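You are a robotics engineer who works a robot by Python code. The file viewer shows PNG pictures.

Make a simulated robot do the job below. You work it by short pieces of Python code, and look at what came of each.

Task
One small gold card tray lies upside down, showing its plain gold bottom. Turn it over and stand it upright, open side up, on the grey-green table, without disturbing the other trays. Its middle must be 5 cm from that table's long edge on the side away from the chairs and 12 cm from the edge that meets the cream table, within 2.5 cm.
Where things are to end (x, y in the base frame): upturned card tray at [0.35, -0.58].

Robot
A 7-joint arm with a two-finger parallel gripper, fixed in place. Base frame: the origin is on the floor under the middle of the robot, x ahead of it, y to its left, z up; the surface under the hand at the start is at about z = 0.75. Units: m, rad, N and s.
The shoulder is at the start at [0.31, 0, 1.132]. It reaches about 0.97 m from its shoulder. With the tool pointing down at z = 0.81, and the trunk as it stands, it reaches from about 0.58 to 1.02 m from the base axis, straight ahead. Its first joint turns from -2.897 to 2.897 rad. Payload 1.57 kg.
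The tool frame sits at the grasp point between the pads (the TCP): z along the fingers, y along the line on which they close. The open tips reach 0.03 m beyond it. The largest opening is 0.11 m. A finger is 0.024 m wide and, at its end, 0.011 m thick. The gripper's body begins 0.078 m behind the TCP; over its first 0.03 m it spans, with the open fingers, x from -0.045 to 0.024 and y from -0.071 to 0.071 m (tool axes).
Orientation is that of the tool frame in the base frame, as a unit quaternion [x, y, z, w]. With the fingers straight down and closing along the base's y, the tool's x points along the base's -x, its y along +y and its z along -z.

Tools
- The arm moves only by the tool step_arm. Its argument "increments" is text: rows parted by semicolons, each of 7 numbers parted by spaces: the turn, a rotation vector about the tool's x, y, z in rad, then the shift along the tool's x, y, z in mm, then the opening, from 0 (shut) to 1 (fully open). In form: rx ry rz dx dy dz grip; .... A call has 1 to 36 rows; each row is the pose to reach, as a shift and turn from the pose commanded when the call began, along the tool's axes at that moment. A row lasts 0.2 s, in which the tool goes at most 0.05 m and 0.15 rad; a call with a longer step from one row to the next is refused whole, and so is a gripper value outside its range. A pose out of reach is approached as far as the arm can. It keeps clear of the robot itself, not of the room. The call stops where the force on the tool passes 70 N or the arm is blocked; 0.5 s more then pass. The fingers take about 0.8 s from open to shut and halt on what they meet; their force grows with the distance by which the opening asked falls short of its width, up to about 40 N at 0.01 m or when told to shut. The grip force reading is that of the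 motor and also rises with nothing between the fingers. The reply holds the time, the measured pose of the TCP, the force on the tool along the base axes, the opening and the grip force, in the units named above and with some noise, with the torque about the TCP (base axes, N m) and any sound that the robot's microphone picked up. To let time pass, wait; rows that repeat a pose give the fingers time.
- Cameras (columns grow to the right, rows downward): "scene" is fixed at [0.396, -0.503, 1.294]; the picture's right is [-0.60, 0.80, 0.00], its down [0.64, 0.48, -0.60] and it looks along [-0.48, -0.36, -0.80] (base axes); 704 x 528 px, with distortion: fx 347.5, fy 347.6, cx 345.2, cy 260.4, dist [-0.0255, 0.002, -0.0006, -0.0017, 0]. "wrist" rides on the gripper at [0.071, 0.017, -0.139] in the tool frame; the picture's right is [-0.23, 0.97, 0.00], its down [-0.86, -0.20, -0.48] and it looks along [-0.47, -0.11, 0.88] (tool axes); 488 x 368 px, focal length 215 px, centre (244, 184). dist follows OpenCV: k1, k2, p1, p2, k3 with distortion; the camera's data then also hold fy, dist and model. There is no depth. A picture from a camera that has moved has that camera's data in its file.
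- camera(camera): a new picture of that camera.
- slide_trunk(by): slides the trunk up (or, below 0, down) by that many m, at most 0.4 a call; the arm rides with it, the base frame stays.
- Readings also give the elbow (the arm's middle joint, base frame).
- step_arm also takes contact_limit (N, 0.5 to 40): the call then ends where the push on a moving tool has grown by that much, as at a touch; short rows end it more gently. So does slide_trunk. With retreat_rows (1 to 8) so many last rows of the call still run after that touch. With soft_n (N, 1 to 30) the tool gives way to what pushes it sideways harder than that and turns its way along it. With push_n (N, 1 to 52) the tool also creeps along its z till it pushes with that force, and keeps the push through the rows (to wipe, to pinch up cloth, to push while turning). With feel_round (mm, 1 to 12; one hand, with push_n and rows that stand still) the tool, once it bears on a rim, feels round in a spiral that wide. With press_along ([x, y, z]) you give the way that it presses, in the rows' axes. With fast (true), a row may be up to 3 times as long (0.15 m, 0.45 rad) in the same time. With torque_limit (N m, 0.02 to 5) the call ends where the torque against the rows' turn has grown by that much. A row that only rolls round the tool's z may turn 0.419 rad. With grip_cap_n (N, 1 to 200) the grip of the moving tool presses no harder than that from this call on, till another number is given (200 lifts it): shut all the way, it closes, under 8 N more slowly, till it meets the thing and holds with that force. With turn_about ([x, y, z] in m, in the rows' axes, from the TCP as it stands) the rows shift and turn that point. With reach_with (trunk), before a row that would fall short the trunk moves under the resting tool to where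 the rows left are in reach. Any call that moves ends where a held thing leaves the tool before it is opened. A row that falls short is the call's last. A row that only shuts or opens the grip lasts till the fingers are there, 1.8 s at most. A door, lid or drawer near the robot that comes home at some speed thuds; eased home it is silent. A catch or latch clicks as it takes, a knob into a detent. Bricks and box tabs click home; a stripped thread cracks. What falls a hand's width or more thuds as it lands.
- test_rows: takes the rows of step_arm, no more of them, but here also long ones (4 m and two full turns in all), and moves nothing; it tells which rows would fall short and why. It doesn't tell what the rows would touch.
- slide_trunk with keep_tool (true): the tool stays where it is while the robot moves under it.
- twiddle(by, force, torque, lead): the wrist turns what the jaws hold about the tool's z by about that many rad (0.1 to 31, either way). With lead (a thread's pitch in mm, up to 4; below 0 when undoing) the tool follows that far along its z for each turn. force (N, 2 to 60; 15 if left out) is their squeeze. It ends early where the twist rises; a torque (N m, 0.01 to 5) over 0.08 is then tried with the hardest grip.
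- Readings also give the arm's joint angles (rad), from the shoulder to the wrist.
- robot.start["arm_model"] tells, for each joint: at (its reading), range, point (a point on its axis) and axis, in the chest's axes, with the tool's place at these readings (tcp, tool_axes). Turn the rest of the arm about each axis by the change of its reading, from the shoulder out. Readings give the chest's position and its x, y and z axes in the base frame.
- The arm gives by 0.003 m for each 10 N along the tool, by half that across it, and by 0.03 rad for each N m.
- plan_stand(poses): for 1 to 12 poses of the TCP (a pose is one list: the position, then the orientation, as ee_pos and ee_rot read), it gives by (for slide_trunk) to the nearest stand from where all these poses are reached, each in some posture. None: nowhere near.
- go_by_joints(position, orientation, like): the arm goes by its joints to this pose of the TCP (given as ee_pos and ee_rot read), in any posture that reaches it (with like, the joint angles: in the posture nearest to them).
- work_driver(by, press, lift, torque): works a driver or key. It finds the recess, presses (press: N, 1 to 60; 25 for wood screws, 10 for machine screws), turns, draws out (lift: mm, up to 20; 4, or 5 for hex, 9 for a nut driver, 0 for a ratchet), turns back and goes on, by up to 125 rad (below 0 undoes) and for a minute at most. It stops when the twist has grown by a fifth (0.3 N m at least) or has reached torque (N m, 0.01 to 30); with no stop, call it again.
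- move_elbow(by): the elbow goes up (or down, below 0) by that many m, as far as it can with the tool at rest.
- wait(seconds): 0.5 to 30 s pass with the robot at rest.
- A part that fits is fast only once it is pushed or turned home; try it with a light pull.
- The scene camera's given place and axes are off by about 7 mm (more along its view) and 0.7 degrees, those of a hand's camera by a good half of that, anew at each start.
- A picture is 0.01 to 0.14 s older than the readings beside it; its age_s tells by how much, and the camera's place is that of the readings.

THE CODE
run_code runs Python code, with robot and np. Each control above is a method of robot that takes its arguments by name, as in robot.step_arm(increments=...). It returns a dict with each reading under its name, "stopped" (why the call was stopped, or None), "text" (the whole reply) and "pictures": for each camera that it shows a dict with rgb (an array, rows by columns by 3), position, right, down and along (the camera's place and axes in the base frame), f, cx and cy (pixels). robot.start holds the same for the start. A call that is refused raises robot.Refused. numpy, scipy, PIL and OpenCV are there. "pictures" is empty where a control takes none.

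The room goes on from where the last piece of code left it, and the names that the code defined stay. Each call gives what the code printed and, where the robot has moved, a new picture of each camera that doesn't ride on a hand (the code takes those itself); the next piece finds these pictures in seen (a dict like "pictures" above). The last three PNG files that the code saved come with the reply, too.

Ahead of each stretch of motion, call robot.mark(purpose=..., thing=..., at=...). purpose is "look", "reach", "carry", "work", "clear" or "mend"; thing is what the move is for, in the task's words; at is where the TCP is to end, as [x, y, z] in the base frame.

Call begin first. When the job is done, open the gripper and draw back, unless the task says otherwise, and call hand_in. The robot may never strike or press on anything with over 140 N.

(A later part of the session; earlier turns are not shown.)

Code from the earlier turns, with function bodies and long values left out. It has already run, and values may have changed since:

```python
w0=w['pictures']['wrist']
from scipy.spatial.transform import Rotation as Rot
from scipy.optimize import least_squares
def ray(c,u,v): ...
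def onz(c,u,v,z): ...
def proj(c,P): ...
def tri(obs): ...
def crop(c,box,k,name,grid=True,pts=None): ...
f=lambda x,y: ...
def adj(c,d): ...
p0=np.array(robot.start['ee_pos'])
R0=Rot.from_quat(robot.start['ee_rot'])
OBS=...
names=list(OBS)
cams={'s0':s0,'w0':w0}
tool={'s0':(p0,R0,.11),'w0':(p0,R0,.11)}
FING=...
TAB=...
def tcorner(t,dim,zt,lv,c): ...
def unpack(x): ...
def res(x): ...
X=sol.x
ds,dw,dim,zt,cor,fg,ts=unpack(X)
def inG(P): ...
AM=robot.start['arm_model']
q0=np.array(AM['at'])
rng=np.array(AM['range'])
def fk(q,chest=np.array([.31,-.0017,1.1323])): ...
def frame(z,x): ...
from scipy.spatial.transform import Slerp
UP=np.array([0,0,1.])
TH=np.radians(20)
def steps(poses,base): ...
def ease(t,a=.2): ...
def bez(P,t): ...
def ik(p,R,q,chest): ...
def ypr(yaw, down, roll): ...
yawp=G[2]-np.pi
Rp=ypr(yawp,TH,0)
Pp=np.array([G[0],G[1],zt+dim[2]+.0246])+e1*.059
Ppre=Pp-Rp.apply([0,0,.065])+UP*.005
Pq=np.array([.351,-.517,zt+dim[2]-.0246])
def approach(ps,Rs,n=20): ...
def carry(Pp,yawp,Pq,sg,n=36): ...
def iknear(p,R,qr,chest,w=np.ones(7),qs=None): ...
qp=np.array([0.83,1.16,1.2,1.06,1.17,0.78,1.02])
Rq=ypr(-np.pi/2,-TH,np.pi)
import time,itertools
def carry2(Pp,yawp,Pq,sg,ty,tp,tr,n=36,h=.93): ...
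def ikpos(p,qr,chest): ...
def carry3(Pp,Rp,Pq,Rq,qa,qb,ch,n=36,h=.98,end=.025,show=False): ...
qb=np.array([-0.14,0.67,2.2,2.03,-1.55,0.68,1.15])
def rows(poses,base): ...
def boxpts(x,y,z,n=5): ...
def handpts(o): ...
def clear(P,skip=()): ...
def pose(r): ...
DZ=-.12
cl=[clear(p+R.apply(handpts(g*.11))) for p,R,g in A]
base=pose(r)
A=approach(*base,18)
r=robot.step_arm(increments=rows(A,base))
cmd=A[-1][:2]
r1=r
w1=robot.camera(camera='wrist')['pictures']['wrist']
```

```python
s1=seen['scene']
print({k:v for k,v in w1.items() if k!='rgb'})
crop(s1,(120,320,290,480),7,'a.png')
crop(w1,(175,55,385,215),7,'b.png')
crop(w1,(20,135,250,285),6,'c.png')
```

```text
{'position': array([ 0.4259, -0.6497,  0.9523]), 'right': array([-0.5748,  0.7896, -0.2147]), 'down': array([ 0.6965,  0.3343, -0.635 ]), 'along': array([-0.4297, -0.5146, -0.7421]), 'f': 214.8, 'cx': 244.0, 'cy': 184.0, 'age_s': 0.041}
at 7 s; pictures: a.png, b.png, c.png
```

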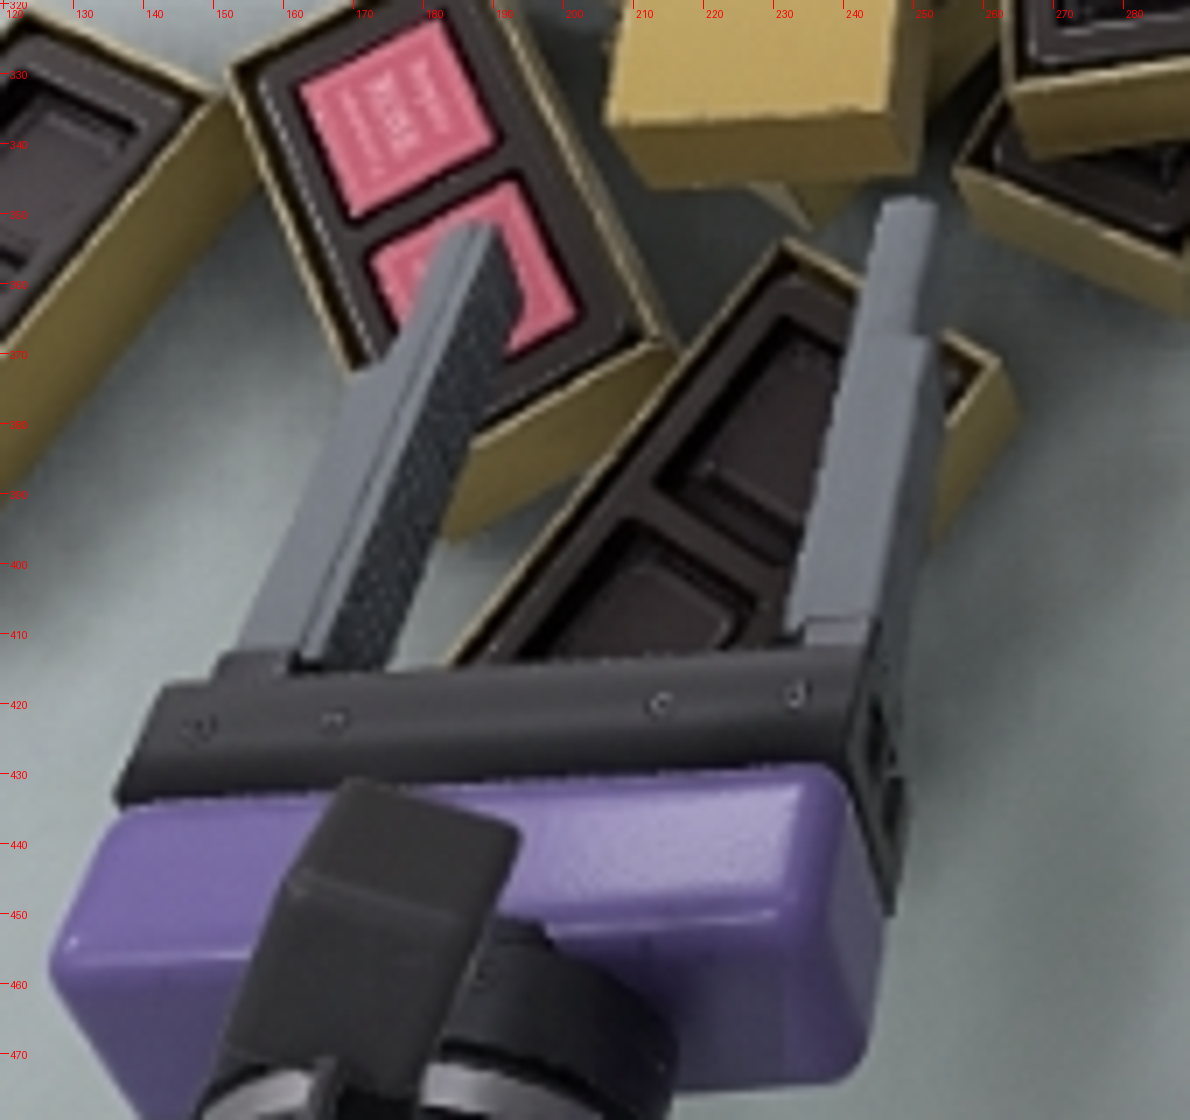

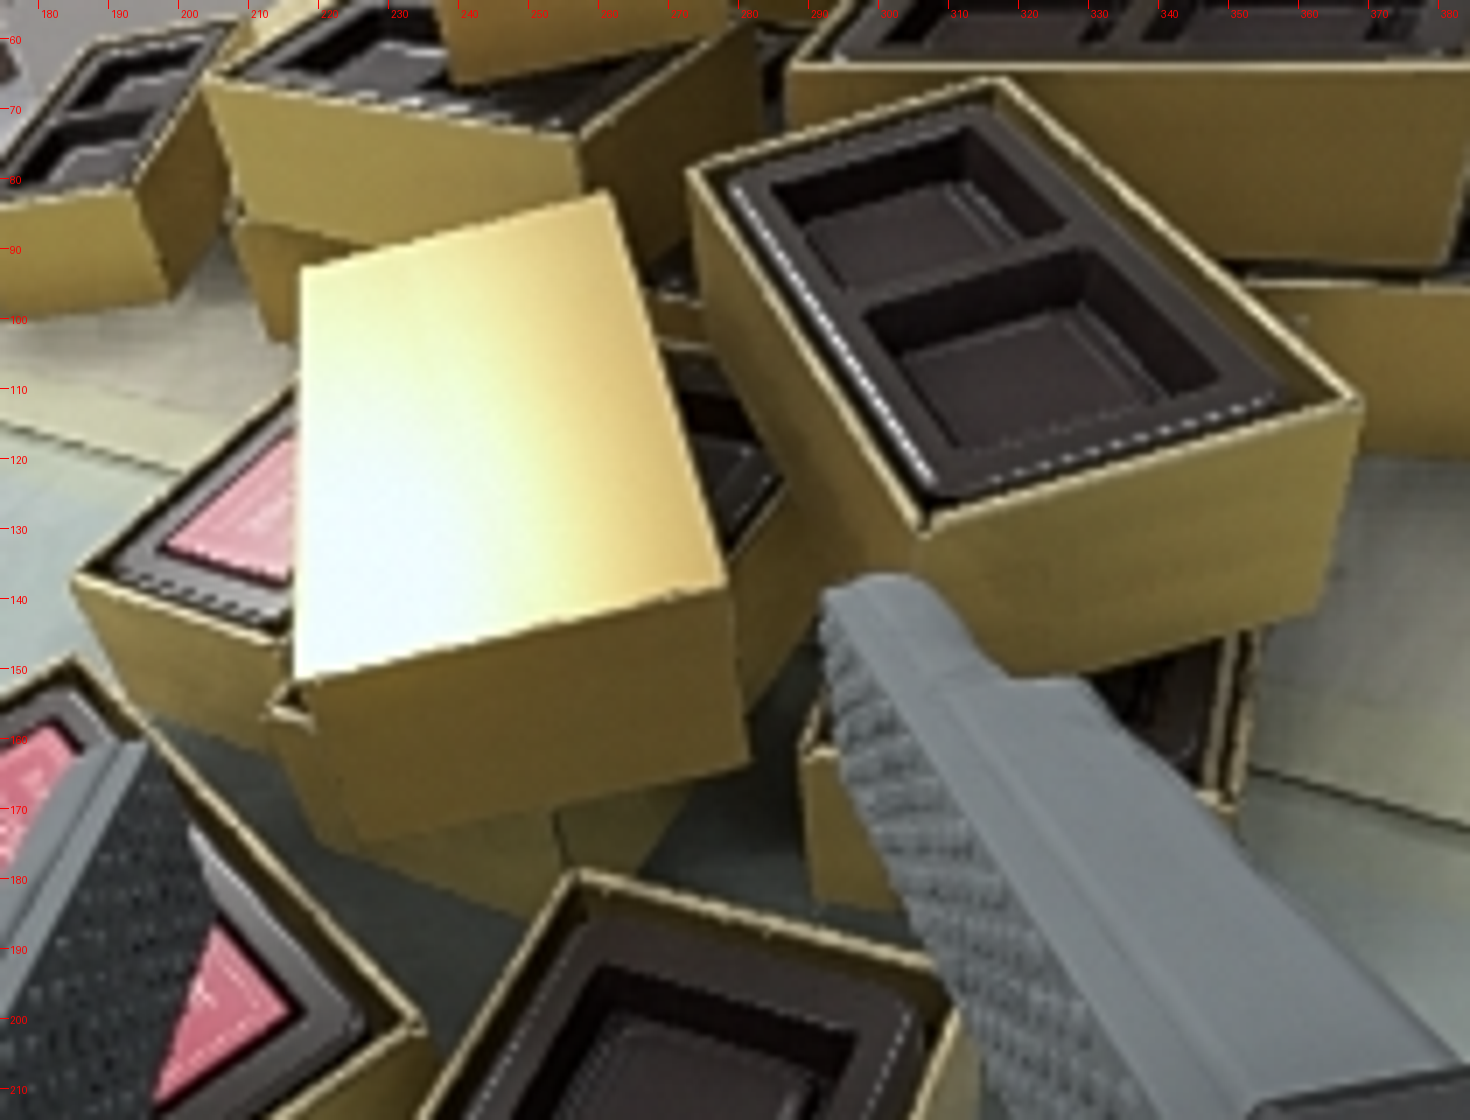

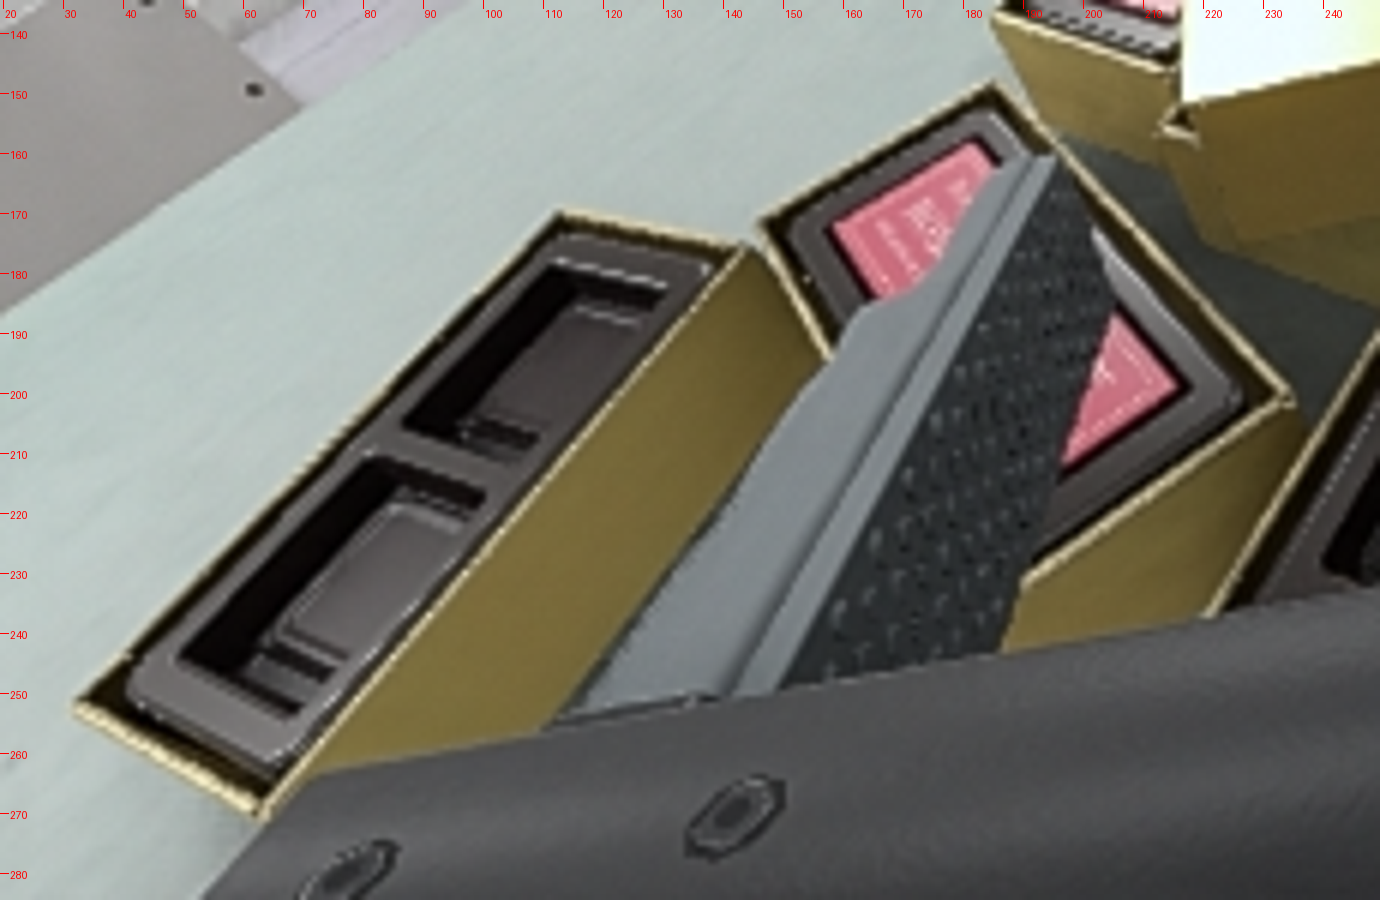

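```python
p1,R1=pose(r1)
cams.update(s1=s1,w1=w1);tool.update(s1=(p1,R1,r1['opening']),w1=(p1,R1,r1['opening']))
new={'G':[((-1,-1,1),(217.3,92.7)),((-1,1,1),(261.7,82)),((1,1,1),(278.5,137.8)),((1,-1,1),(216.4,151.7)),((1,1,0),(281.7,163.4)),((1,-1,0),(225,175))],
'N':[((-1,-1,1),(272.2,78.6)),((-1,1,1),(317.3,65.3)),((1,1,1),(369.6,111.8)),((1,-1,1),(306.3,130.6)),((1,1,0),(362.6,141.6))],
'T1':[((-1,-1,1),(112.3,169.4)),((-1,1,1),(144.5,175)),((1,1,1),(63.5,271.4)),((1,-1,1),(30.8,252.6))],
'T2':[((-1,-1,1),(145.2,171.3)),((-1,1,1),(185.2,147.8)),((1,1,1),(235.6,201.2))],
'T3':[((-1,-1,1),(256.3,178.3))],'L':[((1,-1,1),(288.6,161.7))],'E':[((-1,-1,1),(286.8,64.2))]}
for n,l in new.items(): OBS[n][1].extend([('w1',c,uv) for c,uv in l])
FING+=[('s1',(1,-1),(189.8,351.2)),('s1',(-1,-1),(194.5,363)),('s1',(1,1),(245.8,348.3)),('w1',(1,-1),(195.3,160.3)),('w1',(-1,-1),(205.7,184.5)),('w1',(1,1),(291.8,138.5))]
TAB+=[('w1','x',(175,115.5)),('w1','x',(354,164.6)),('w1','x',(384,172.6)),('w1','x',(487,201))]
def res2(x):
    cams['w0']=adj(w0,x[-6:]);tool['w0']=(p0+cams['w0']['position']-w0['position'],R0,.11)
    return np.r_[res(x[:-6]),x[-6:]/[.001,.001,.001,.002,.002,.002]]
sol=least_squares(res2,np.r_[X,np.zeros(6)],x_scale=.01);X2=sol.x[:-6]
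sd=np.sqrt(np.diag(np.linalg.inv(sol.jac.T@sol.jac)))[:-6]
for a,b in zip(unpack(X2),unpack(sd)): print(a,'+-',b)
print(np.round(sol.fun,1))
ds,dw,dim,zt,cor,fg,ts=unpack(X2)
G=ts[0];e1=np.array([np.cos(G[2]),np.sin(G[2]),0]);e2=np.array([-e1[1],e1[0],0])
print('tcp',inG(p1),[inG(p1+R1.apply(t)) for t in[(.012,-.0371,.03),(-.012,-.0371,.03),(.012,.0371,.03)]])
for a,b in [((189.8,351.2),(195.3,160.3)),((194.5,363),(205.7,184.5)),((245.8,348.3),(291.8,138.5))]:
    P,e=tri([(adj(s1,ds),*a),(adj(w1,dw),*b)]);print(inG(P),R1.inv().apply(P-p1),e[0])
print('N',[inG(tcorner(ts[1],dim,zt,1,c)) for c in [(-1,-1,1),(1,-1,1)]])
```

```text
[ 0.0054 -0.0017  0.0033  0.0069  0.0148 -0.0049] +- [0.0019 0.0019 0.0021 0.0037 0.0036 0.0027]
[-0.0019  0.0021  0.0129  0.0009 -0.0032 -0.0012] +- [0.0006 0.0007 0.0012 0.0023 0.0027 0.0024]
[0.118  0.058  0.0335] +- [0.0005 0.0003 0.0003]
0.7499696232342752 +- 0.0010322904492687528
[ 0.2327 -0.5296 -0.0023] +- [0.0012 0.0012 0.0037]
[0.0005 0.0293] +- [0.0005 0.001 ]
[[ 0.2664 -0.8084  0.7087]
 [ 0.2121 -0.7521  0.8044]
 [ 0.4384 -0.9019  0.2409]
 [ 0.361  -0.8279  1.253 ]
 [ 0.3744 -0.7236  0.1365]
 [ 0.2223 -0.7284  0.2417]
 [ 0.1168 -0.7603  1.6766]
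 [ 0.1221 -0.7366  1.7422]] +- [[0.0008 0.0009 0.0046]
 [0.0008 0.0008 0.0045]
 [0.001  0.0013 0.0058]
 [0.0008 0.001  0.005 ]
 [0.0008 0.0008 0.006 ]
 [0.0008 0.0008 0.0066]
 [0.0009 0.0009 0.0048]
 [0.0012 0.001  0.0133]]
[ 1.1 -0.3  0.3  0.8  1.6 -0.5 -0.6  0.7  1.8  0.2 -0.6 -0.2 -0.   0.7
  0.1 -0.1  0.2 -0.3  0.3  0.1 -0.3 -0.2 -0.6 -0.3 -0.3 -0.4  0.   0.1
  0.7 -0.1 -0.8 -0.9  0.  -0.   0.4  0.9 -0.7  0.  -1.1  0.3  0.5  0.
 -1.   0.9  2.5  0.7  0.4  0.8 -0.7 -0.3  0.6 -0.3 -0.1  0.1  0.9 -0.2
  0.8 -0.5  1.   0.8  0.3 -0.  -0.3 -0.4 -0.1  0.  -0.8 -0.7 -0.4 -0.5
 -0.5 -0.8  0.4 -0.6  0.1  1.  -0.1  0.3  0.8  0.   0.6 -0.7 -0.   0.5
 -0.6 -0.4 -0.3  0.2 -0.5 -0.1  0.1 -1.   0.2  0.4 -0.3  1.1  0.2  0.4
 -0.5 -0.3 -0.7  0.7  0.9 -0.9 -0.  -0.6 -0.2 -0.1 -0.5  0.8  0.  -0.6
 -0.6  0.2  1.  -1.   0.2  0.8  0.1  0.2 -0.4 -0.5 -0.4  1.2  0.8 -0.5
  0.3 -0.3 -0.1  1.  -0.5 -0.7  0.3  0.1 -0.2 -0.1 -0.   0.  -0.4 -0.3
  0.4 -0.5 -0.5  0.9  0.3  0.4 -0.6 -0.2  0.1 -0.3  0.4  0.4 -0.3  0.1
  0.6 -0.2  0.3  0.6 -0.6  0.5  1.1 -0.1  0.3  0.7 -0.1 -0.3 -1.1 -0.2
 -0.1 -0.  -0.3  0.3  0.1 -1.  -0.5  0.4  0.9 -0.1  0.5  1.2  0.4  0.2
  1.   1.2  0.  -0.8 -0.3 -0.7 -0.5 -0.9 -0.1 -0.9 -0.7  0.3 -0.9 -0.5
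 -0.1  0.2 -0.1 -0.3 -0.5  0.2  0.8 -0.9 -0.  -0.  -0.2  0.6  0.3  0.1
  0.2 -0.3  0.1 -0.2 -0.5  0.5 -0. ]
tcp [119.3  -2.1  86.2] [array([ 87.1, -39.3,  87.2]), array([ 95.4, -39.3,  64.7]), array([86.9, 34.9, 86.9])]
[ 89.6 -39.5  87.5] [ 0.0115 -0.0373  0.0276] 2.9896309935327735e-05
[ 98.9 -37.6  68.1] [-0.0099 -0.0354  0.0255] 5.6598102029190875e-06
[89.5 36.4 87.4] [0.0116 0.0386 0.0274] 0.0004068834669043249
N [array([-60.5,  43.6,  67. ]), array([56.9, 54.9, 67. ])]
at 7 s; pictures: none, as the robot has not moved
```

```python
yawp=G[2]-np.pi;Rp=ypr(yawp,TH,0)
Pp=np.array([G[0],G[1],zt+dim[2]+.0248])+e1*.0625
n=8;sl=Slerp([0,1],Rot.concatenate([R1,Rp]))
B=[(bez([p1,Pp-Rp.apply([0,0,.035]),Pp],ease(i/n,.3)),sl(ease(i/n,.3)),.66) for i in range(1,n+1)]
print([clear(p+R.apply(handpts(.0742))) for p,R,g in B])
robot.mark(purpose='reach',thing='upturned gold card tray',at=Pp.tolist())
r=robot.step_arm(increments=rows(B,(p1,R1)));print(r['text']);r2=r
p2,R2=pose(r);print(inG(p2),inG(Pp),(Rp.inv()*R2).as_rotvec())
w2=robot.camera(camera='wrist')['pictures']['wrist']
crop(w2,(100,40,420,280),4,'a.png',pts=proj(adj(w2,dw),[tcorner(t,dim,zt,OBS[n][0],(a,b,1)) for n,t in zip(names[:2],ts) for a in(1,-1) for b in(1,-1)]))
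```

```text
[('T3', 0.0298), ('G', 0.0255), ('G', 0.0161), ('G', 0.0085), ('N', 0.0064), ('N', 0.0052), ('L', 0.0041), ('L', 0.0033)]
time_s: 8.6
ee_pos: [0.3148, -0.7696, 0.809]
ee_rot: [-0.284, 0.768, -0.2, -0.539]
wrist_force: [0.5, 0.4, -0.5]
wrist_torque: [0.02, 0.01, -0.02]
opening: 0.0742
gripper_force: 0.2
joint angles: [0.81, 1.164, 1.201, 1.089, 1.175, 0.777, 1.011]
elbow: [0.5299, -0.2824, 0.8745]
joints allow a turn about the tool's z of: [1.92, -5.061]
trunk travel left (down, up): [-0.187, 0.423]
chest position: [0.3112, -0.0024, 1.0127]
chest axes: [[1.0, 0.0, -0.0005], [0.0, 1.0, 0.001], [0.0005, -0.001, 1.0]]
[62. -2. 59.] [62.5 -0.  58.3] [0.0007 0.0026 0.0009]
at 9 s; pictures: scene, a.png
```

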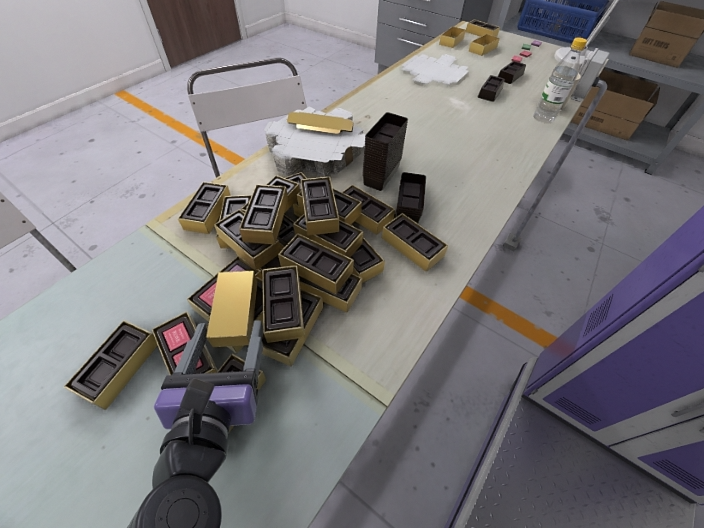

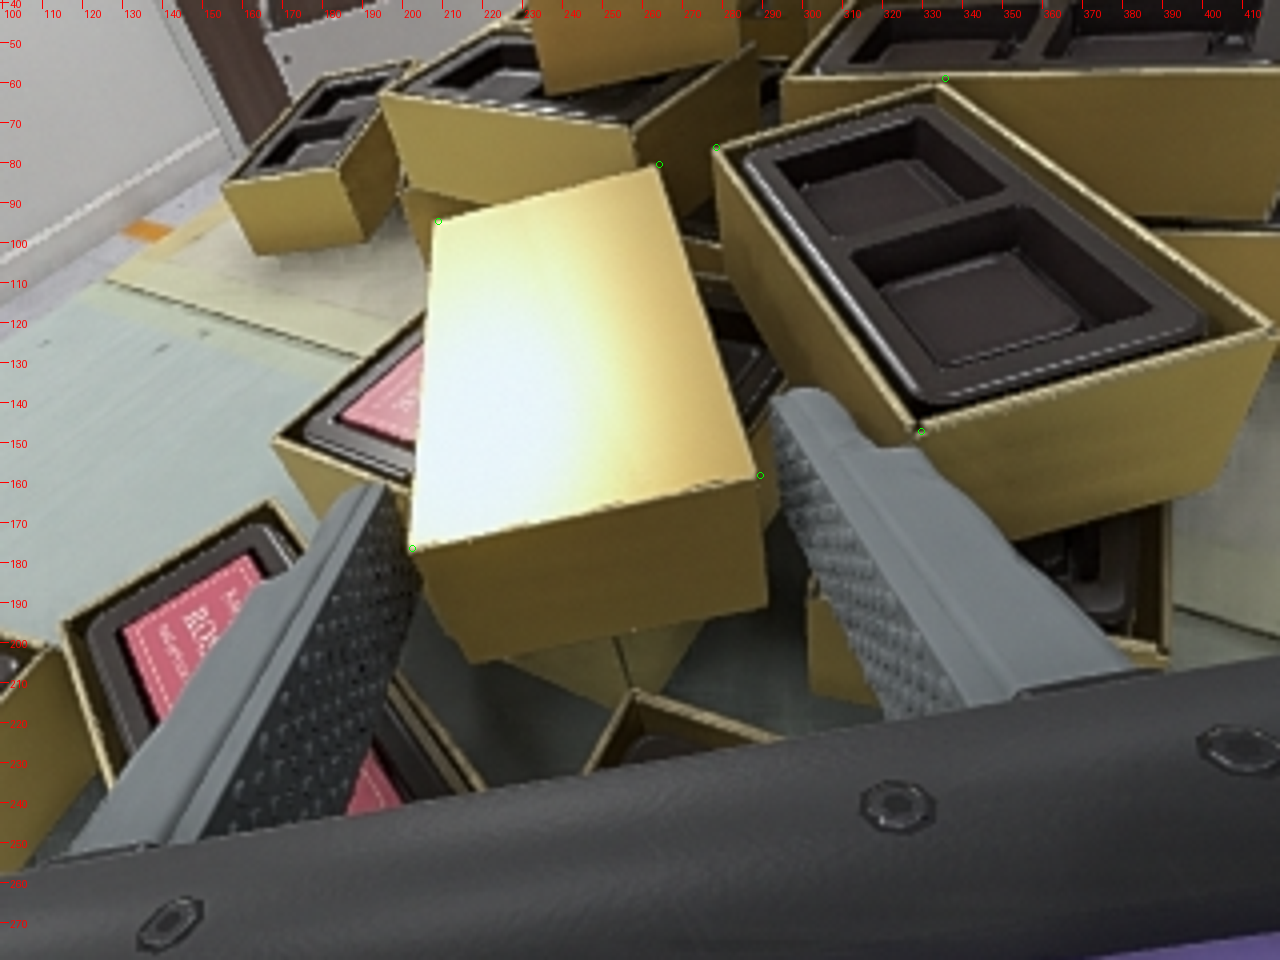

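```python
ch=np.array(r2['chest position']);q2=np.array(r2['joint angles'])
RG=Rot.from_rotvec([0,0,G[2]]);cG=np.array([G[0],G[1],zt+1.5*dim[2]])
c_t=R2.inv().apply(cG-p2);R_t=R2.inv()*RG
traypts=c_t+R_t.apply(boxpts(*[(-d/2,d/2) for d in dim],n=7))
Pq=np.array([.351,cor[1]-.046,zt+dim[2]/2])-Rq.apply(c_t);print(Pq,c_t)
def carry4(pa,Ra,Pq,ty,tp,tr,n=36,h=.96,end=.025):
    o=[];dR=(Rp.inv()*Ra).as_rotvec()
    for i in range(1,n+1):
        s_=i/n;t=ease(s_,.15);E=lambda w:ease((s_-w[0])/(w[1]-w[0]),.15)
        o.append((bez([pa,pa+[.003,.003,.13],[.36,-.64,h],Pq+[0,0,.13],Pq+UP*end],t),ypr(yawp+(-np.pi/2-yawp)*E(ty),TH*(1-2*E(tp)),-np.pi*E(tr))*Rot.from_rotvec(dR*(1-t)),0))
    return o
for ty,tp in [((.12,.95),(.12,.95)),((.5,.97),(.12,.65)),((.45,.97),(.1,.55)),((.35,.97),(.1,.6))]:
    Cy=carry4(p2,R2,Pq,ty,tp,(.13,.95));print(ty,tp,steps(Cy,(p2,R2)),robot.test_rows(increments=rows(Cy,(p2,R2)))['text'][:150])
    q=q2.copy()
    for k,(p,R,g) in enumerate(Cy+[(Pq,Rq,0)]):
        q=ik(p,R,q,ch)
        if k%3==0: print('  ',k,np.round(p,3),np.round(q,2),np.round(fk(q,ch)[2][3],2),clear(p+R.apply(handpts(.058)),('G',)),clear(p+R.apply(traypts),('G',)))
```

```text
[ 0.349  -0.5136  0.7578] [0.0128 0.002  0.0613]
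(0.12, 0.95) (0.12, 0.95) (np.float64(0.013730681221168746), 0.14067706128819057) every row is in reach
   0 [ 0.315 -0.77   0.811] [0.81 1.16 1.2  1.09 1.18 0.78 1.01] [ 0.53 -0.28  0.87] ('L', 0.0096) ('L', 0.0082)
   3 [ 0.316 -0.767  0.833] [0.79 1.19 1.21 1.13 1.18 0.78 0.96] [ 0.54 -0.28  0.89] ('N', 0.014) ('N', 0.0139)
   6 [ 0.32  -0.755  0.869] [0.73 1.23 1.24 1.25 1.21 0.73 0.76] [ 0.56 -0.27  0.9 ] ('N', 0.0353) ('N', 0.034)
   9 [ 0.327 -0.731  0.897] [0.6  1.27 1.34 1.47 1.28 0.54 0.25] [ 0.59 -0.24  0.91] ('N', 0.0729) ('N', 0.0666)
   12 [ 0.333 -0.7    0.913] [ 0.47  1.39  1.55  1.68  1.44  0.22 -0.45] [ 0.63 -0.2   0.95] ('N', 0.0828) ('N', 0.0773)
   15 [ 0.34  -0.665  0.918] [ 0.38  1.12  1.38  1.88  2.1   0.39 -1.28] [ 0.62 -0.17  0.85] ('N', 0.0901) ('N', 0.0805)
   18 [ 0.345 -0.628  0.914] [ 0.35  0.79  1.24  2.05  2.32  0.57 -1.6 ] [ 0.56 -0.13  0.75] ('table', 0.0919) ('N', 0.079)
   21 [ 0.348 -0.592  0.9  ] [ 0.3   0.49  1.17  2.18  2.44  0.64 -1.82] [ 0.48 -0.09  0.68] ('table', 0.0694) ('N', 0.0753)
   24 [ 0.35  -0.559  0.878] [ 0.18  0.17  1.19  2.25  2.43  0.63 -1.9 ] [ 0.38 -0.05  0.64] ('table', 0.0619) ('T3', 0.0636)
   27 [ 0.35  -0.534  0.848] [ 0.07 -0.23  1.13  2.26  2.17  0.68 -1.7 ] [ 0.24 -0.03  0.64] ('table', 0.0637) ('T3', 0.0592)
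   30 [ 0.349 -0.518  0.813] [ 0.15 -0.42  0.96  2.19  1.86  0.64 -1.58] [ 0.17 -0.01  0.66] ('table', 0.0466) ('table', 0.0487)
   33 [ 0.349 -0.514  0.788] [ 0.16 -0.47  0.91  2.12  1.66  0.63 -1.48] [ 0.16 -0.01  0.66] ('table', 0.0291) ('table', 0.0299)
   36 [ 0.349 -0.514  0.758] [ 0.16 -0.48  0.87  2.04  1.54  0.66 -1.34] [ 0.15 -0.01  0.66] ('table', 0.0017) ('table', 0.0)
(0.5, 0.97) (0.12, 0.65) (np.float64(0.013730681221168746), 0.13241450669717997) every row is in reach
   0 [ 0.315 -0.77   0.811] [0.81 1.16 1.2  1.09 1.18 0.78 1.01] [ 0.53 -0.28  0.87] ('L', 0.0096) ('L', 0.0082)
   3 [ 0.316 -0.767  0.833] [0.79 1.19 1.21 1.13 1.18 0.78 0.96] [ 0.54 -0.28  0.89] ('N', 0.014) ('N', 0.0139)
   6 [ 0.32  -0.755  0.869] [0.74 1.21 1.2  1.22 1.17 0.76 0.84] [ 0.55 -0.27  0.89] ('N', 0.0359) ('N', 0.0345)
   9 [ 0.327 -0.731  0.897] [0.66 1.16 1.19 1.34 1.09 0.7  0.57] [ 0.57 -0.25  0.87] ('N', 0.0755) ('N', 0.0677)
   12 [ 0.333 -0.7    0.913] [0.56 1.09 1.21 1.47 0.99 0.63 0.28] [ 0.58 -0.22  0.85] ('T3', 0.0673) ('N', 0.0764)
   15 [ 0.34  -0.665  0.918] [0.47 1.   1.23 1.58 0.87 0.59 0.04] [ 0.59 -0.18  0.82] ('table', 0.0751) ('N', 0.085)
   18 [ 0.345 -0.628  0.914] [ 0.37  0.89  1.28  1.68  0.74  0.57 -0.16] [ 0.58 -0.14  0.78] ('table', 0.0505) ('N', 0.0948)
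   21 [ 0.348 -0.592  0.9  ] [ 0.2   0.75  1.41  1.86  0.68  0.39 -0.35] [ 0.56 -0.09  0.74] ('table', 0.0391) ('N', 0.088)
   24 [ 0.35  -0.559  0.878] [ 0.01  0.68  1.62  2.02  0.62  0.17 -0.53] [ 0.55 -0.04  0.72] ('table', 0.0309) ('N', 0.0794)
   27 [ 0.35  -0.534  0.848] [-0.21  0.56  1.84  2.12  0.54  0.03 -0.62] [0.51 0.   0.68] ('table', 0.0564) ('L', 0.0718)
   30 [ 0.349 -0.518  0.813] [-0.59  0.36  2.17  2.14  0.49  0.   -0.67] [0.42 0.04 0.65] ('table', 0.0477) ('table', 0.052)
   33 [ 0.349 -0.514  0.788] [-1.24  0.24  2.75  2.11  0.51  0.04 -0.61] [0.34 0.05 0.63] ('table', 0.0289) ('table', 0.0299)
   36 [ 0.349 -0.514  0.758] [-1.48  0.24  2.97  2.04  0.49  0.14 -0.55] [0.32 0.05 0.63] ('table', 0.0017) ('table', 0.0)
(0.45, 0.97) (0.1, 0.55) (np.float64(0.013730681221168746), 0.1350849188029277) every row is in reach
   0 [ 0.315 -0.77   0.811] [0.81 1.16 1.2  1.09 1.18 0.78 1.01] [ 0.53 -0.28  0.87] ('L', 0.0096) ('L', 0.0082)
   3 [ 0.316 -0.767  0.833] [0.79 1.19 1.21 1.13 1.18 0.78 0.96] [ 0.54 -0.28  0.89] ('N', 0.014) ('N', 0.0139)
   6 [ 0.32  -0.755  0.869] [0.74 1.16 1.17 1.22 1.14 0.75 0.9 ] [ 0.55 -0.27  0.88] ('N', 0.0374) ('N', 0.0357)
   9 [ 0.327 -0.731  0.897] [0.67 1.1  1.15 1.33 1.04 0.69 0.67] [ 0.56 -0.24  0.85] ('T3', 0.071) ('N', 0.0695)
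   12 [ 0.333 -0.7    0.913] [0.59 1.01 1.14 1.45 0.92 0.65 0.41] [ 0.57 -0.21  0.82] ('T3', 0.0588) ('N', 0.0788)
   15 [ 0.34  -0.665  0.918] [0.51 0.89 1.15 1.54 0.78 0.63 0.21] [ 0.56 -0.18  0.79] ('table', 0.045) ('N', 0.0924)
   18 [ 0.345 -0.628  0.914] [ 0.39  0.77  1.22  1.69  0.69  0.54 -0.02] [ 0.55 -0.14  0.75] ('table', 0.0323) ('N', 0.1054)
   21 [ 0.348 -0.592  0.9  ] [ 0.18  0.73  1.45  1.9   0.67  0.29 -0.3 ] [ 0.56 -0.09  0.73] ('table', 0.0386) ('N', 0.0918)
   24 [ 0.35  -0.559  0.878] [-0.01  0.67  1.65  2.06  0.59  0.09 -0.46] [ 0.55 -0.04  0.71] ('table', 0.0344) ('N', 0.0818)
   27 [ 0.35  -0.534  0.848] [-0.23  0.53  1.86  2.14  0.5  -0.01 -0.54] [0.5  0.   0.68] ('table', 0.0606) ('T3', 0.0717)
   30 [ 0.349 -0.518  0.813] [-0.63  0.34  2.21  2.15  0.45 -0.01 -0.6 ] [0.42 0.04 0.65] ('table', 0.0475) ('table', 0.052)
   33 [ 0.349 -0.514  0.788] [-1.24  0.24  2.76  2.11  0.46  0.04 -0.56] [0.34 0.05 0.63] ('table', 0.029) ('table', 0.0299)
   36 [ 0.349 -0.514  0.758] [-1.46  0.24  2.95  2.04  0.45  0.13 -0.51] [0.32 0.05 0.63] ('table', 0.0017) ('table', 0.0)
(0.35, 0.97) (0.1, 0.6) (np.float64(0.013730681221168746), 0.1341603890407865) every row is in reach
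   0 [ 0.315 -0.77   0.811] [0.81 1.16 1.2  1.09 1.18 0.78 1.01] [ 0.53 -0.28  0.87] ('L', 0.0096) ('L', 0.0082)
   3 [ 0.316 -0.767  0.833] [0.79 1.19 1.21 1.13 1.18 0.78 0.96] [ 0.54 -0.28  0.89] ('N', 0.014) ('N', 0.0139)
   6 [ 0.32  -0.755  0.869] [0.74 1.18 1.18 1.22 1.15 0.75 0.88] [ 0.55 -0.27  0.88] ('N', 0.0369) ('N', 0.0353)
   9 [ 0.327 -0.731  0.897] [0.66 1.12 1.17 1.34 1.06 0.69 0.63] [ 0.57 -0.24  0.86] ('T3', 0.0737) ('N', 0.0688)
   12 [ 0.333 -0.7    0.913] [0.57 1.05 1.18 1.46 0.95 0.64 0.35] [ 0.58 -0.21  0.84] ('T3', 0.0627) ('N', 0.0782)
   15 [ 0.34  -0.665  0.918] [0.45 0.95 1.25 1.64 0.88 0.48 0.07] [ 0.58 -0.17  0.8 ] ('table', 0.0613) ('N', 0.0895)
   18 [ 0.345 -0.628  0.914] [ 0.31  0.81  1.35  1.82  0.82  0.29 -0.13] [ 0.57 -0.12  0.76] ('table', 0.0519) ('N', 0.1015)
   21 [ 0.348 -0.592  0.9  ] [ 0.15  0.72  1.5   1.97  0.73  0.13 -0.3 ] [ 0.56 -0.08  0.73] ('table', 0.0408) ('N', 0.0969)
   24 [ 0.35  -0.559  0.878] [-0.02  0.64  1.68  2.1   0.63 -0.02 -0.43] [ 0.54 -0.03  0.71] ('table', 0.0404) ('T3', 0.0859)
   27 [ 0.35  -0.534  0.848] [-0.26  0.48  1.89  2.16  0.54 -0.06 -0.52] [0.48 0.01 0.67] ('table', 0.062) ('T3', 0.0697)
   30 [ 0.349 -0.518  0.813] [-0.7   0.32  2.27  2.16  0.5  -0.02 -0.61] [0.4  0.04 0.64] ('table', 0.0472) ('table', 0.052)
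   33 [ 0.349 -0.514  0.788] [-1.26  0.24  2.77  2.11  0.5   0.04 -0.6 ] [0.34 0.05 0.63] ('table', 0.029) ('table', 0.0299)
   36 [ 0.349 -0.514  0.758] [-1.48  0.24  2.96  2.04  0.49  0.14 -0.55] [0.32 0.05 0.63] ('table', 0.0017) ('table', 0.0)
at 9 s; pictures: scene
```

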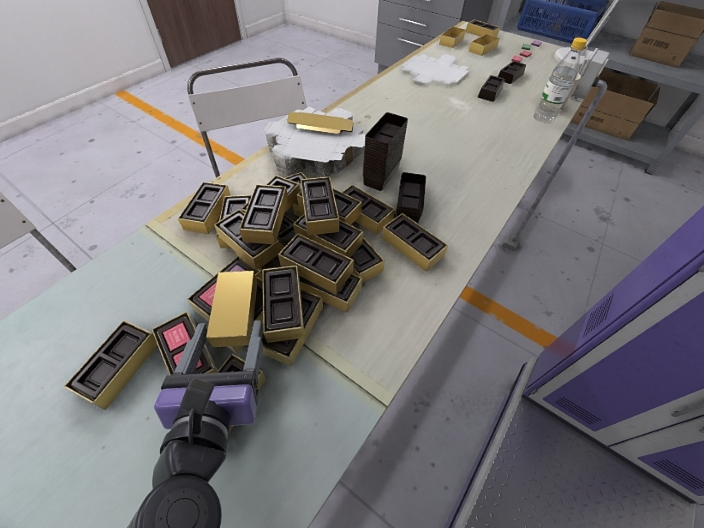

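```python
def ik(p,R,q,chest):
    q=q.copy();ax=[np.array(a) for a in AM['axis']]
    for it in range(20):
        a,B,pts=fk(q,chest);e=np.r_[p-a,(R*B.inv()).as_rotvec()*.3]
        if np.linalg.norm(e)<1e-5:break
        J=np.zeros((6,7));M_=np.eye(3)
        for i in range(7):
            w_=M_@ax[i];J[:,i]=np.r_[np.cross(w_,a-pts[i]),w_*.3];M_=M_@Rot.from_rotvec(ax[i]*(q[i]-q0[i])).as_matrix()
        q+=J.T@np.linalg.solve(J@J.T+1e-5*np.eye(6),e)
    return q
out=[]
for ty in [(.12,.8),(.12,.95),(.2,.8),(.2,.97),(.28,.8),(.28,.97),(.35,.8),(.45,.85),(.65,1)]:
  for tp in [(.1,.5),(.1,.65),(.1,.8),(.12,.95)]:
    for tr in [(.13,.95),(.2,1)]:
        Cy=carry4(p2,R2,Pq,ty,tp,tr);q=q2.copy();Q=[q]
        for p,R,g in Cy+[(Pq,Rq,0),(Pq+[0,.03,0],Rq,0),(Pq+[0,.07,0.01],Rq,0)]: q=ik(p,R,q,ch);Q.append(q)
        Q=np.array(Q);m=np.minimum(Q-rng[:,0],rng[:,1]-Q).min(0)
        c=min(clear(p+R.apply(handpts(.058)),('G',))[1] for p,R,g in Cy[8:30:2])
        out.append((round(np.linalg.norm(np.diff(Q,axis=0),axis=1).sum(),2),ty,tp,tr,np.round(m[[2,3,4,6]],2),np.round(Q[-3],2),np.round(fk(Q[-3],ch)[2][3],2),c,round(abs(np.diff(Q,axis=0)).max(),2),round(steps(Cy,(p2,R2))[1],3)))
for o in sorted(out,key=lambda o:o[0])[:30]: print(*o)
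```

```text
4.78 (0.28, 0.97) (0.1, 0.5) (0.2, 1) [-0.42  0.36  1.68  1.99] [-1.43  0.24  2.92  2.04  0.38  0.13 -0.45] [0.33 0.05 0.63] 0.0321 0.21 0.141
4.79 (0.2, 0.97) (0.1, 0.5) (0.2, 1) [-0.43  0.36  1.68  1.99] [-1.44  0.24  2.93  2.04  0.41  0.13 -0.48] [0.33 0.05 0.63] 0.0361 0.2 0.142
4.8 (0.28, 0.97) (0.1, 0.5) (0.13, 0.95) [-0.43  0.36  1.68  1.99] [-1.45  0.24  2.94  2.04  0.43  0.13 -0.5 ] [0.33 0.05 0.63] 0.0342 0.21 0.138
4.81 (0.65, 1) (0.1, 0.8) (0.2, 1) [-0.43  0.36  1.68  1.99] [-1.45  0.24  2.94  2.04  0.42  0.13 -0.49] [0.33 0.05 0.63] 0.0249 0.27 0.132
4.82 (0.2, 0.97) (0.1, 0.5) (0.13, 0.95) [-0.44  0.36  1.68  1.99] [-1.46  0.24  2.95  2.04  0.45  0.14 -0.52] [0.32 0.05 0.63] 0.0376 0.2 0.141
4.83 (0.65, 1) (0.1, 0.65) (0.2, 1) [-0.42  0.36  1.68  1.99] [-1.43  0.24  2.92  2.04  0.39  0.13 -0.46] [0.33 0.05 0.63] 0.0234 0.27 0.135
4.87 (0.28, 0.97) (0.1, 0.65) (0.2, 1) [-0.46  0.36  1.68  1.99] [-1.52  0.24  2.99  2.04  0.55  0.14 -0.61] [0.32 0.05 0.63] 0.036 0.22 0.14
4.89 (0.12, 0.95) (0.1, 0.5) (0.2, 1) [-0.45  0.36  1.66  1.99] [-1.49  0.24  2.97  2.04  0.51  0.14 -0.57] [0.32 0.05 0.63] 0.0362 0.22 0.141
4.95 (0.12, 0.95) (0.1, 0.5) (0.13, 0.95) [-0.46  0.36  1.68  1.99] [-1.52  0.24  2.99  2.04  0.55  0.14 -0.61] [0.32 0.05 0.63] 0.0413 0.21 0.144
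4.95 (0.65, 1) (0.1, 0.5) (0.2, 1) [-0.41  0.36  1.68  1.99] [-1.41  0.24  2.91  2.04  0.35  0.13 -0.42] [0.33 0.05 0.63] 0.0182 0.27 0.14
4.96 (0.65, 1) (0.1, 0.65) (0.13, 0.95) [-0.43  0.36  1.68  1.99] [-1.45  0.24  2.94  2.04  0.43  0.13 -0.5 ] [0.32 0.05 0.63] 0.0167 0.27 0.132
4.97 (0.28, 0.97) (0.1, 0.65) (0.13, 0.95) [-0.47  0.36  1.68  1.99] [-1.54  0.24  3.01  2.04  0.58  0.14 -0.64] [0.32 0.05 0.63] 0.0424 0.22 0.137
4.98 (0.65, 1) (0.1, 0.8) (0.13, 0.95) [-0.44  0.36  1.68  1.99] [-1.47  0.24  2.96  2.04  0.46  0.14 -0.53] [0.32 0.05 0.63] 0.0241 0.27 0.13
4.99 (0.65, 1) (0.12, 0.95) (0.2, 1) [-0.45  0.36  1.67  1.99] [-1.49  0.24  2.97  2.04  0.51  0.14 -0.57] [0.32 0.05 0.63] 0.0384 0.27 0.141
5.01 (0.65, 1) (0.1, 0.5) (0.13, 0.95) [-0.42  0.36  1.68  1.99] [-1.43  0.24  2.93  2.04  0.39  0.13 -0.46] [0.33 0.05 0.63] 0.0167 0.27 0.138
5.1 (0.45, 0.85) (0.1, 0.65) (0.2, 1) [-0.52  0.36  1.68  1.99] [-1.62  0.24  3.08  2.04  0.71  0.16 -0.76] [0.31 0.05 0.63] 0.036 0.24 0.139
5.17 (0.45, 0.85) (0.1, 0.5) (0.13, 0.95) [-0.5   0.36  1.68  1.99] [-1.58  0.24  3.04  2.04  0.65  0.15 -0.7 ] [0.31 0.05 0.63] 0.0183 0.25 0.138
5.17 (0.45, 0.85) (0.1, 0.65) (0.13, 0.95) [-0.53  0.36  1.68  1.99] [-1.64  0.24  3.09  2.04  0.73  0.16 -0.77] [0.31 0.05 0.63] 0.0419 0.24 0.136
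5.18 (0.28, 0.8) (0.1, 0.5) (0.13, 0.95) [-0.51  0.36  1.68  1.99] [-1.61  0.24  3.07  2.04  0.69  0.16 -0.74] [0.31 0.05 0.63] 0.0384 0.23 0.141
5.19 (0.45, 0.85) (0.1, 0.5) (0.2, 1) [-0.49  0.36  1.68  1.99] [-1.56  0.24  3.03  2.04  0.62  0.15 -0.68] [0.32 0.05 0.63] 0.0189 0.24 0.14
5.19 (0.65, 1) (0.12, 0.95) (0.13, 0.95) [-0.46  0.36  1.68  1.99] [-1.52  0.24  2.99  2.04  0.55  0.14 -0.61] [0.32 0.05 0.63] 0.038 0.28 0.139
5.2 (0.2, 0.97) (0.1, 0.65) (0.2, 1) [-0.52  0.36  1.65  1.99] [-1.62  0.24  3.07  2.04  0.7   0.16 -0.75] [0.31 0.05 0.63] 0.0361 0.23 0.141
5.21 (0.28, 0.8) (0.1, 0.5) (0.2, 1) [-0.5   0.36  1.68  1.99] [-1.59  0.24  3.05  2.04  0.67  0.15 -0.72] [0.31 0.05 0.63] 0.0363 0.22 0.144
5.22 (0.35, 0.8) (0.1, 0.5) (0.13, 0.95) [-0.51  0.36  1.68  1.99] [-1.61  0.24  3.07  2.04  0.69  0.16 -0.74] [0.31 0.05 0.63] 0.0337 0.23 0.138
5.23 (0.2, 0.97) (0.1, 0.65) (0.13, 0.95) [-0.52  0.36  1.68  1.99] [-1.61  0.24  3.07  2.04  0.7   0.16 -0.75] [0.31 0.05 0.63] 0.0427 0.23 0.139
5.24 (0.35, 0.8) (0.1, 0.5) (0.2, 1) [-0.51  0.36  1.68  1.99] [-1.6   0.24  3.05  2.04  0.67  0.15 -0.72] [0.31 0.05 0.63] 0.0315 0.22 0.14
5.26 (0.2, 0.8) (0.1, 0.5) (0.13, 0.95) [-0.53  0.36  1.68  1.99] [-1.64  0.24  3.09  2.04  0.73  0.16 -0.78] [0.31 0.05 0.63] 0.0418 0.24 0.146
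5.28 (0.2, 0.8) (0.1, 0.5) (0.2, 1) [-0.52  0.36  1.68  1.99] [-1.63  0.24  3.08  2.04  0.71  0.16 -0.76] [0.31 0.05 0.63] 0.0362 0.24 0.144
5.36 (0.2, 0.97) (0.1, 0.8) (0.2, 1) [0.1  0.36 1.16 0.99] [-0.32  0.54  2.24  2.04  1.69 -0.51 -2.01] [0.49 0.03 0.67] 0.0419 0.23 0.141
5.4 (0.28, 0.8) (0.1, 0.8) (0.13, 0.95) [0.11 0.35 1.21 1.01] [-0.23  0.6   2.22  2.04  1.64 -0.6  -1.99] [0.51 0.01 0.69] 0.0479 0.2 0.144
at 9 s; pictures: none, as the robot has not moved
```

```python
PAR=((.28,.8),(.1,.8),(.13,.95))
Cy=carry4(p2,R2,Pq,*PAR)
t=robot.test_rows(increments=rows(Cy[2:-1]+[(Pq,Rq,0),(Pq+[0,.06,.02],Rq,1)],(p2,R2)))['text'];print(t)
assert t.startswith('every')
robot.mark(purpose='reach',thing='upturned gold card tray',at=p2.tolist())
r=robot.step_arm(increments='0 0 0 0 0 0 0',grip_cap_n=12);print(r['text']);r3=r
p3,R3=pose(r)
w3=robot.camera(camera='wrist')['pictures']['wrist']
crop(w3,(100,40,420,280),4,'a.png',pts=proj(adj(w3,dw),[tcorner(t,dim,zt,OBS[n][0],(a,b,1)) for n,t in zip(names[:2],ts) for a in(1,-1) for b in(1,-1)]))
```

```text
every row is in reach
time_s: 10.9
ee_pos: [0.3151, -0.7692, 0.8092]
ee_rot: [-0.286, 0.767, -0.198, -0.539]
wrist_force: [-0.1, 0.3, -0.6]
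mean force: [0.25, -0.07, -0.04]
wrist_torque: [0.0, -0.01, 0.04]
opening: 0.057
gripper_force: 8.7
joint angles: [0.808, 1.164, 1.203, 1.089, 1.173, 0.778, 1.005]
elbow: [0.5318, -0.2806, 0.8744]
joints allow a turn about the tool's z of: [1.92, -5.061]
trunk travel left (down, up): [-0.187, 0.423]
chest position: [0.3112, -0.0024, 1.0127]
chest axes: [[1.0, 0.0, -0.0005], [0.0, 1.0, 0.001], [0.0005, -0.001, 1.0]]
at 11 s; pictures: scene, a.png
```

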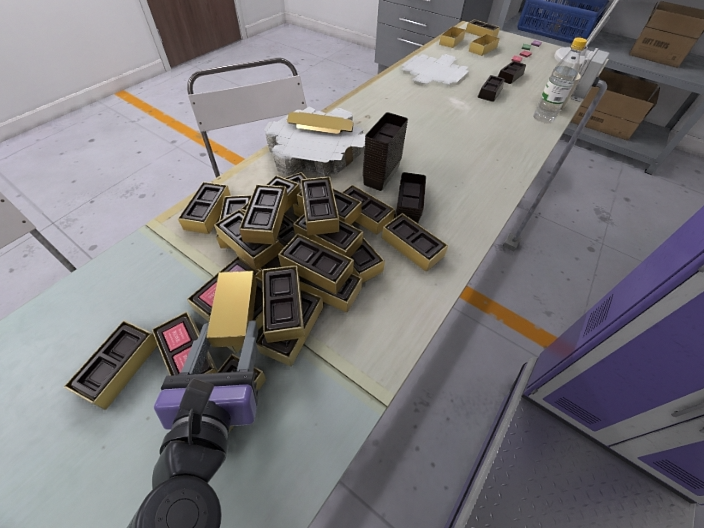

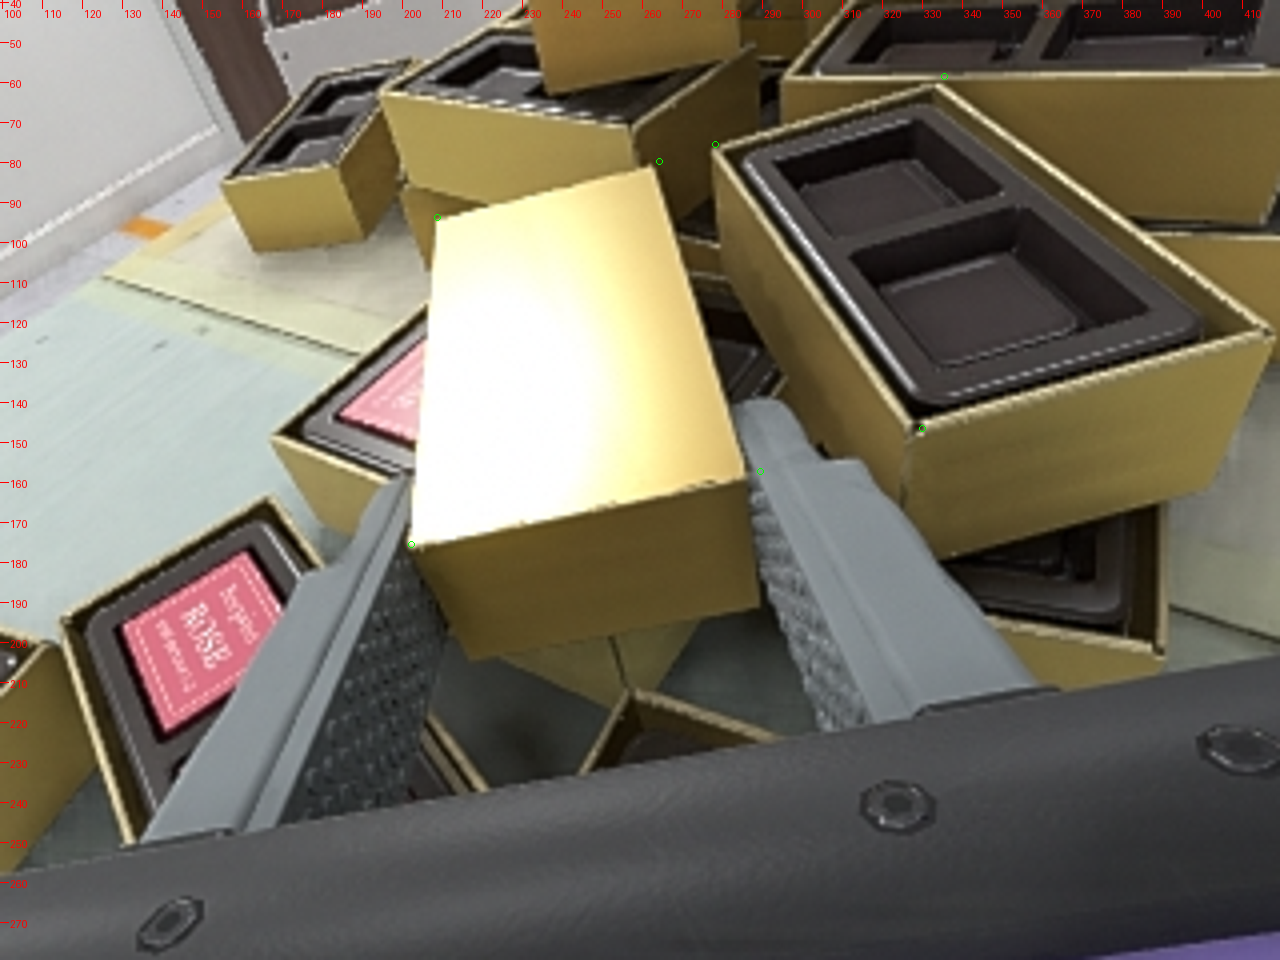

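```python
robot.mark(purpose='carry',thing='upturned gold card tray',at=Pq.tolist())
Lf=[(p3+np.array([.002,.002,.035])*ease(i/5,.35),R3,0) for i in range(1,6)]
r=robot.step_arm(increments=rows(Lf,(p3,R3)));print(r['text']);r4=r
p4,R4=pose(r)
w4=robot.camera(camera='wrist')['pictures']['wrist']
crop(w4,(100,40,420,280),4,'a.png',pts=proj(adj(w3,dw),[tcorner(ts[0],dim,zt,1,(a,b,1)) for a in(1,-1) for b in(1,-1)]))
```

```text
time_s: 12.2
ee_pos: [0.3153, -0.7666, 0.8437]
ee_rot: [-0.286, 0.767, -0.197, -0.54]
wrist_force: [0.3, -0.2, 0.5]
wrist_torque: [0.03, -0.05, -0.01]
opening: 0.057
gripper_force: 9.2
joint angles: [0.789, 1.216, 1.21, 1.136, 1.178, 0.784, 0.929]
elbow: [0.5422, -0.2843, 0.8923]
joints allow a turn about the tool's z of: [2.094, -5.061]
trunk travel left (down, up): [-0.187, 0.423]
chest position: [0.3112, -0.0024, 1.0127]
chest axes: [[1.0, 0.0, -0.0005], [0.0, 1.0, 0.001], [0.0005, -0.001, 1.0]]
at 12 s; pictures: scene, a.png
```

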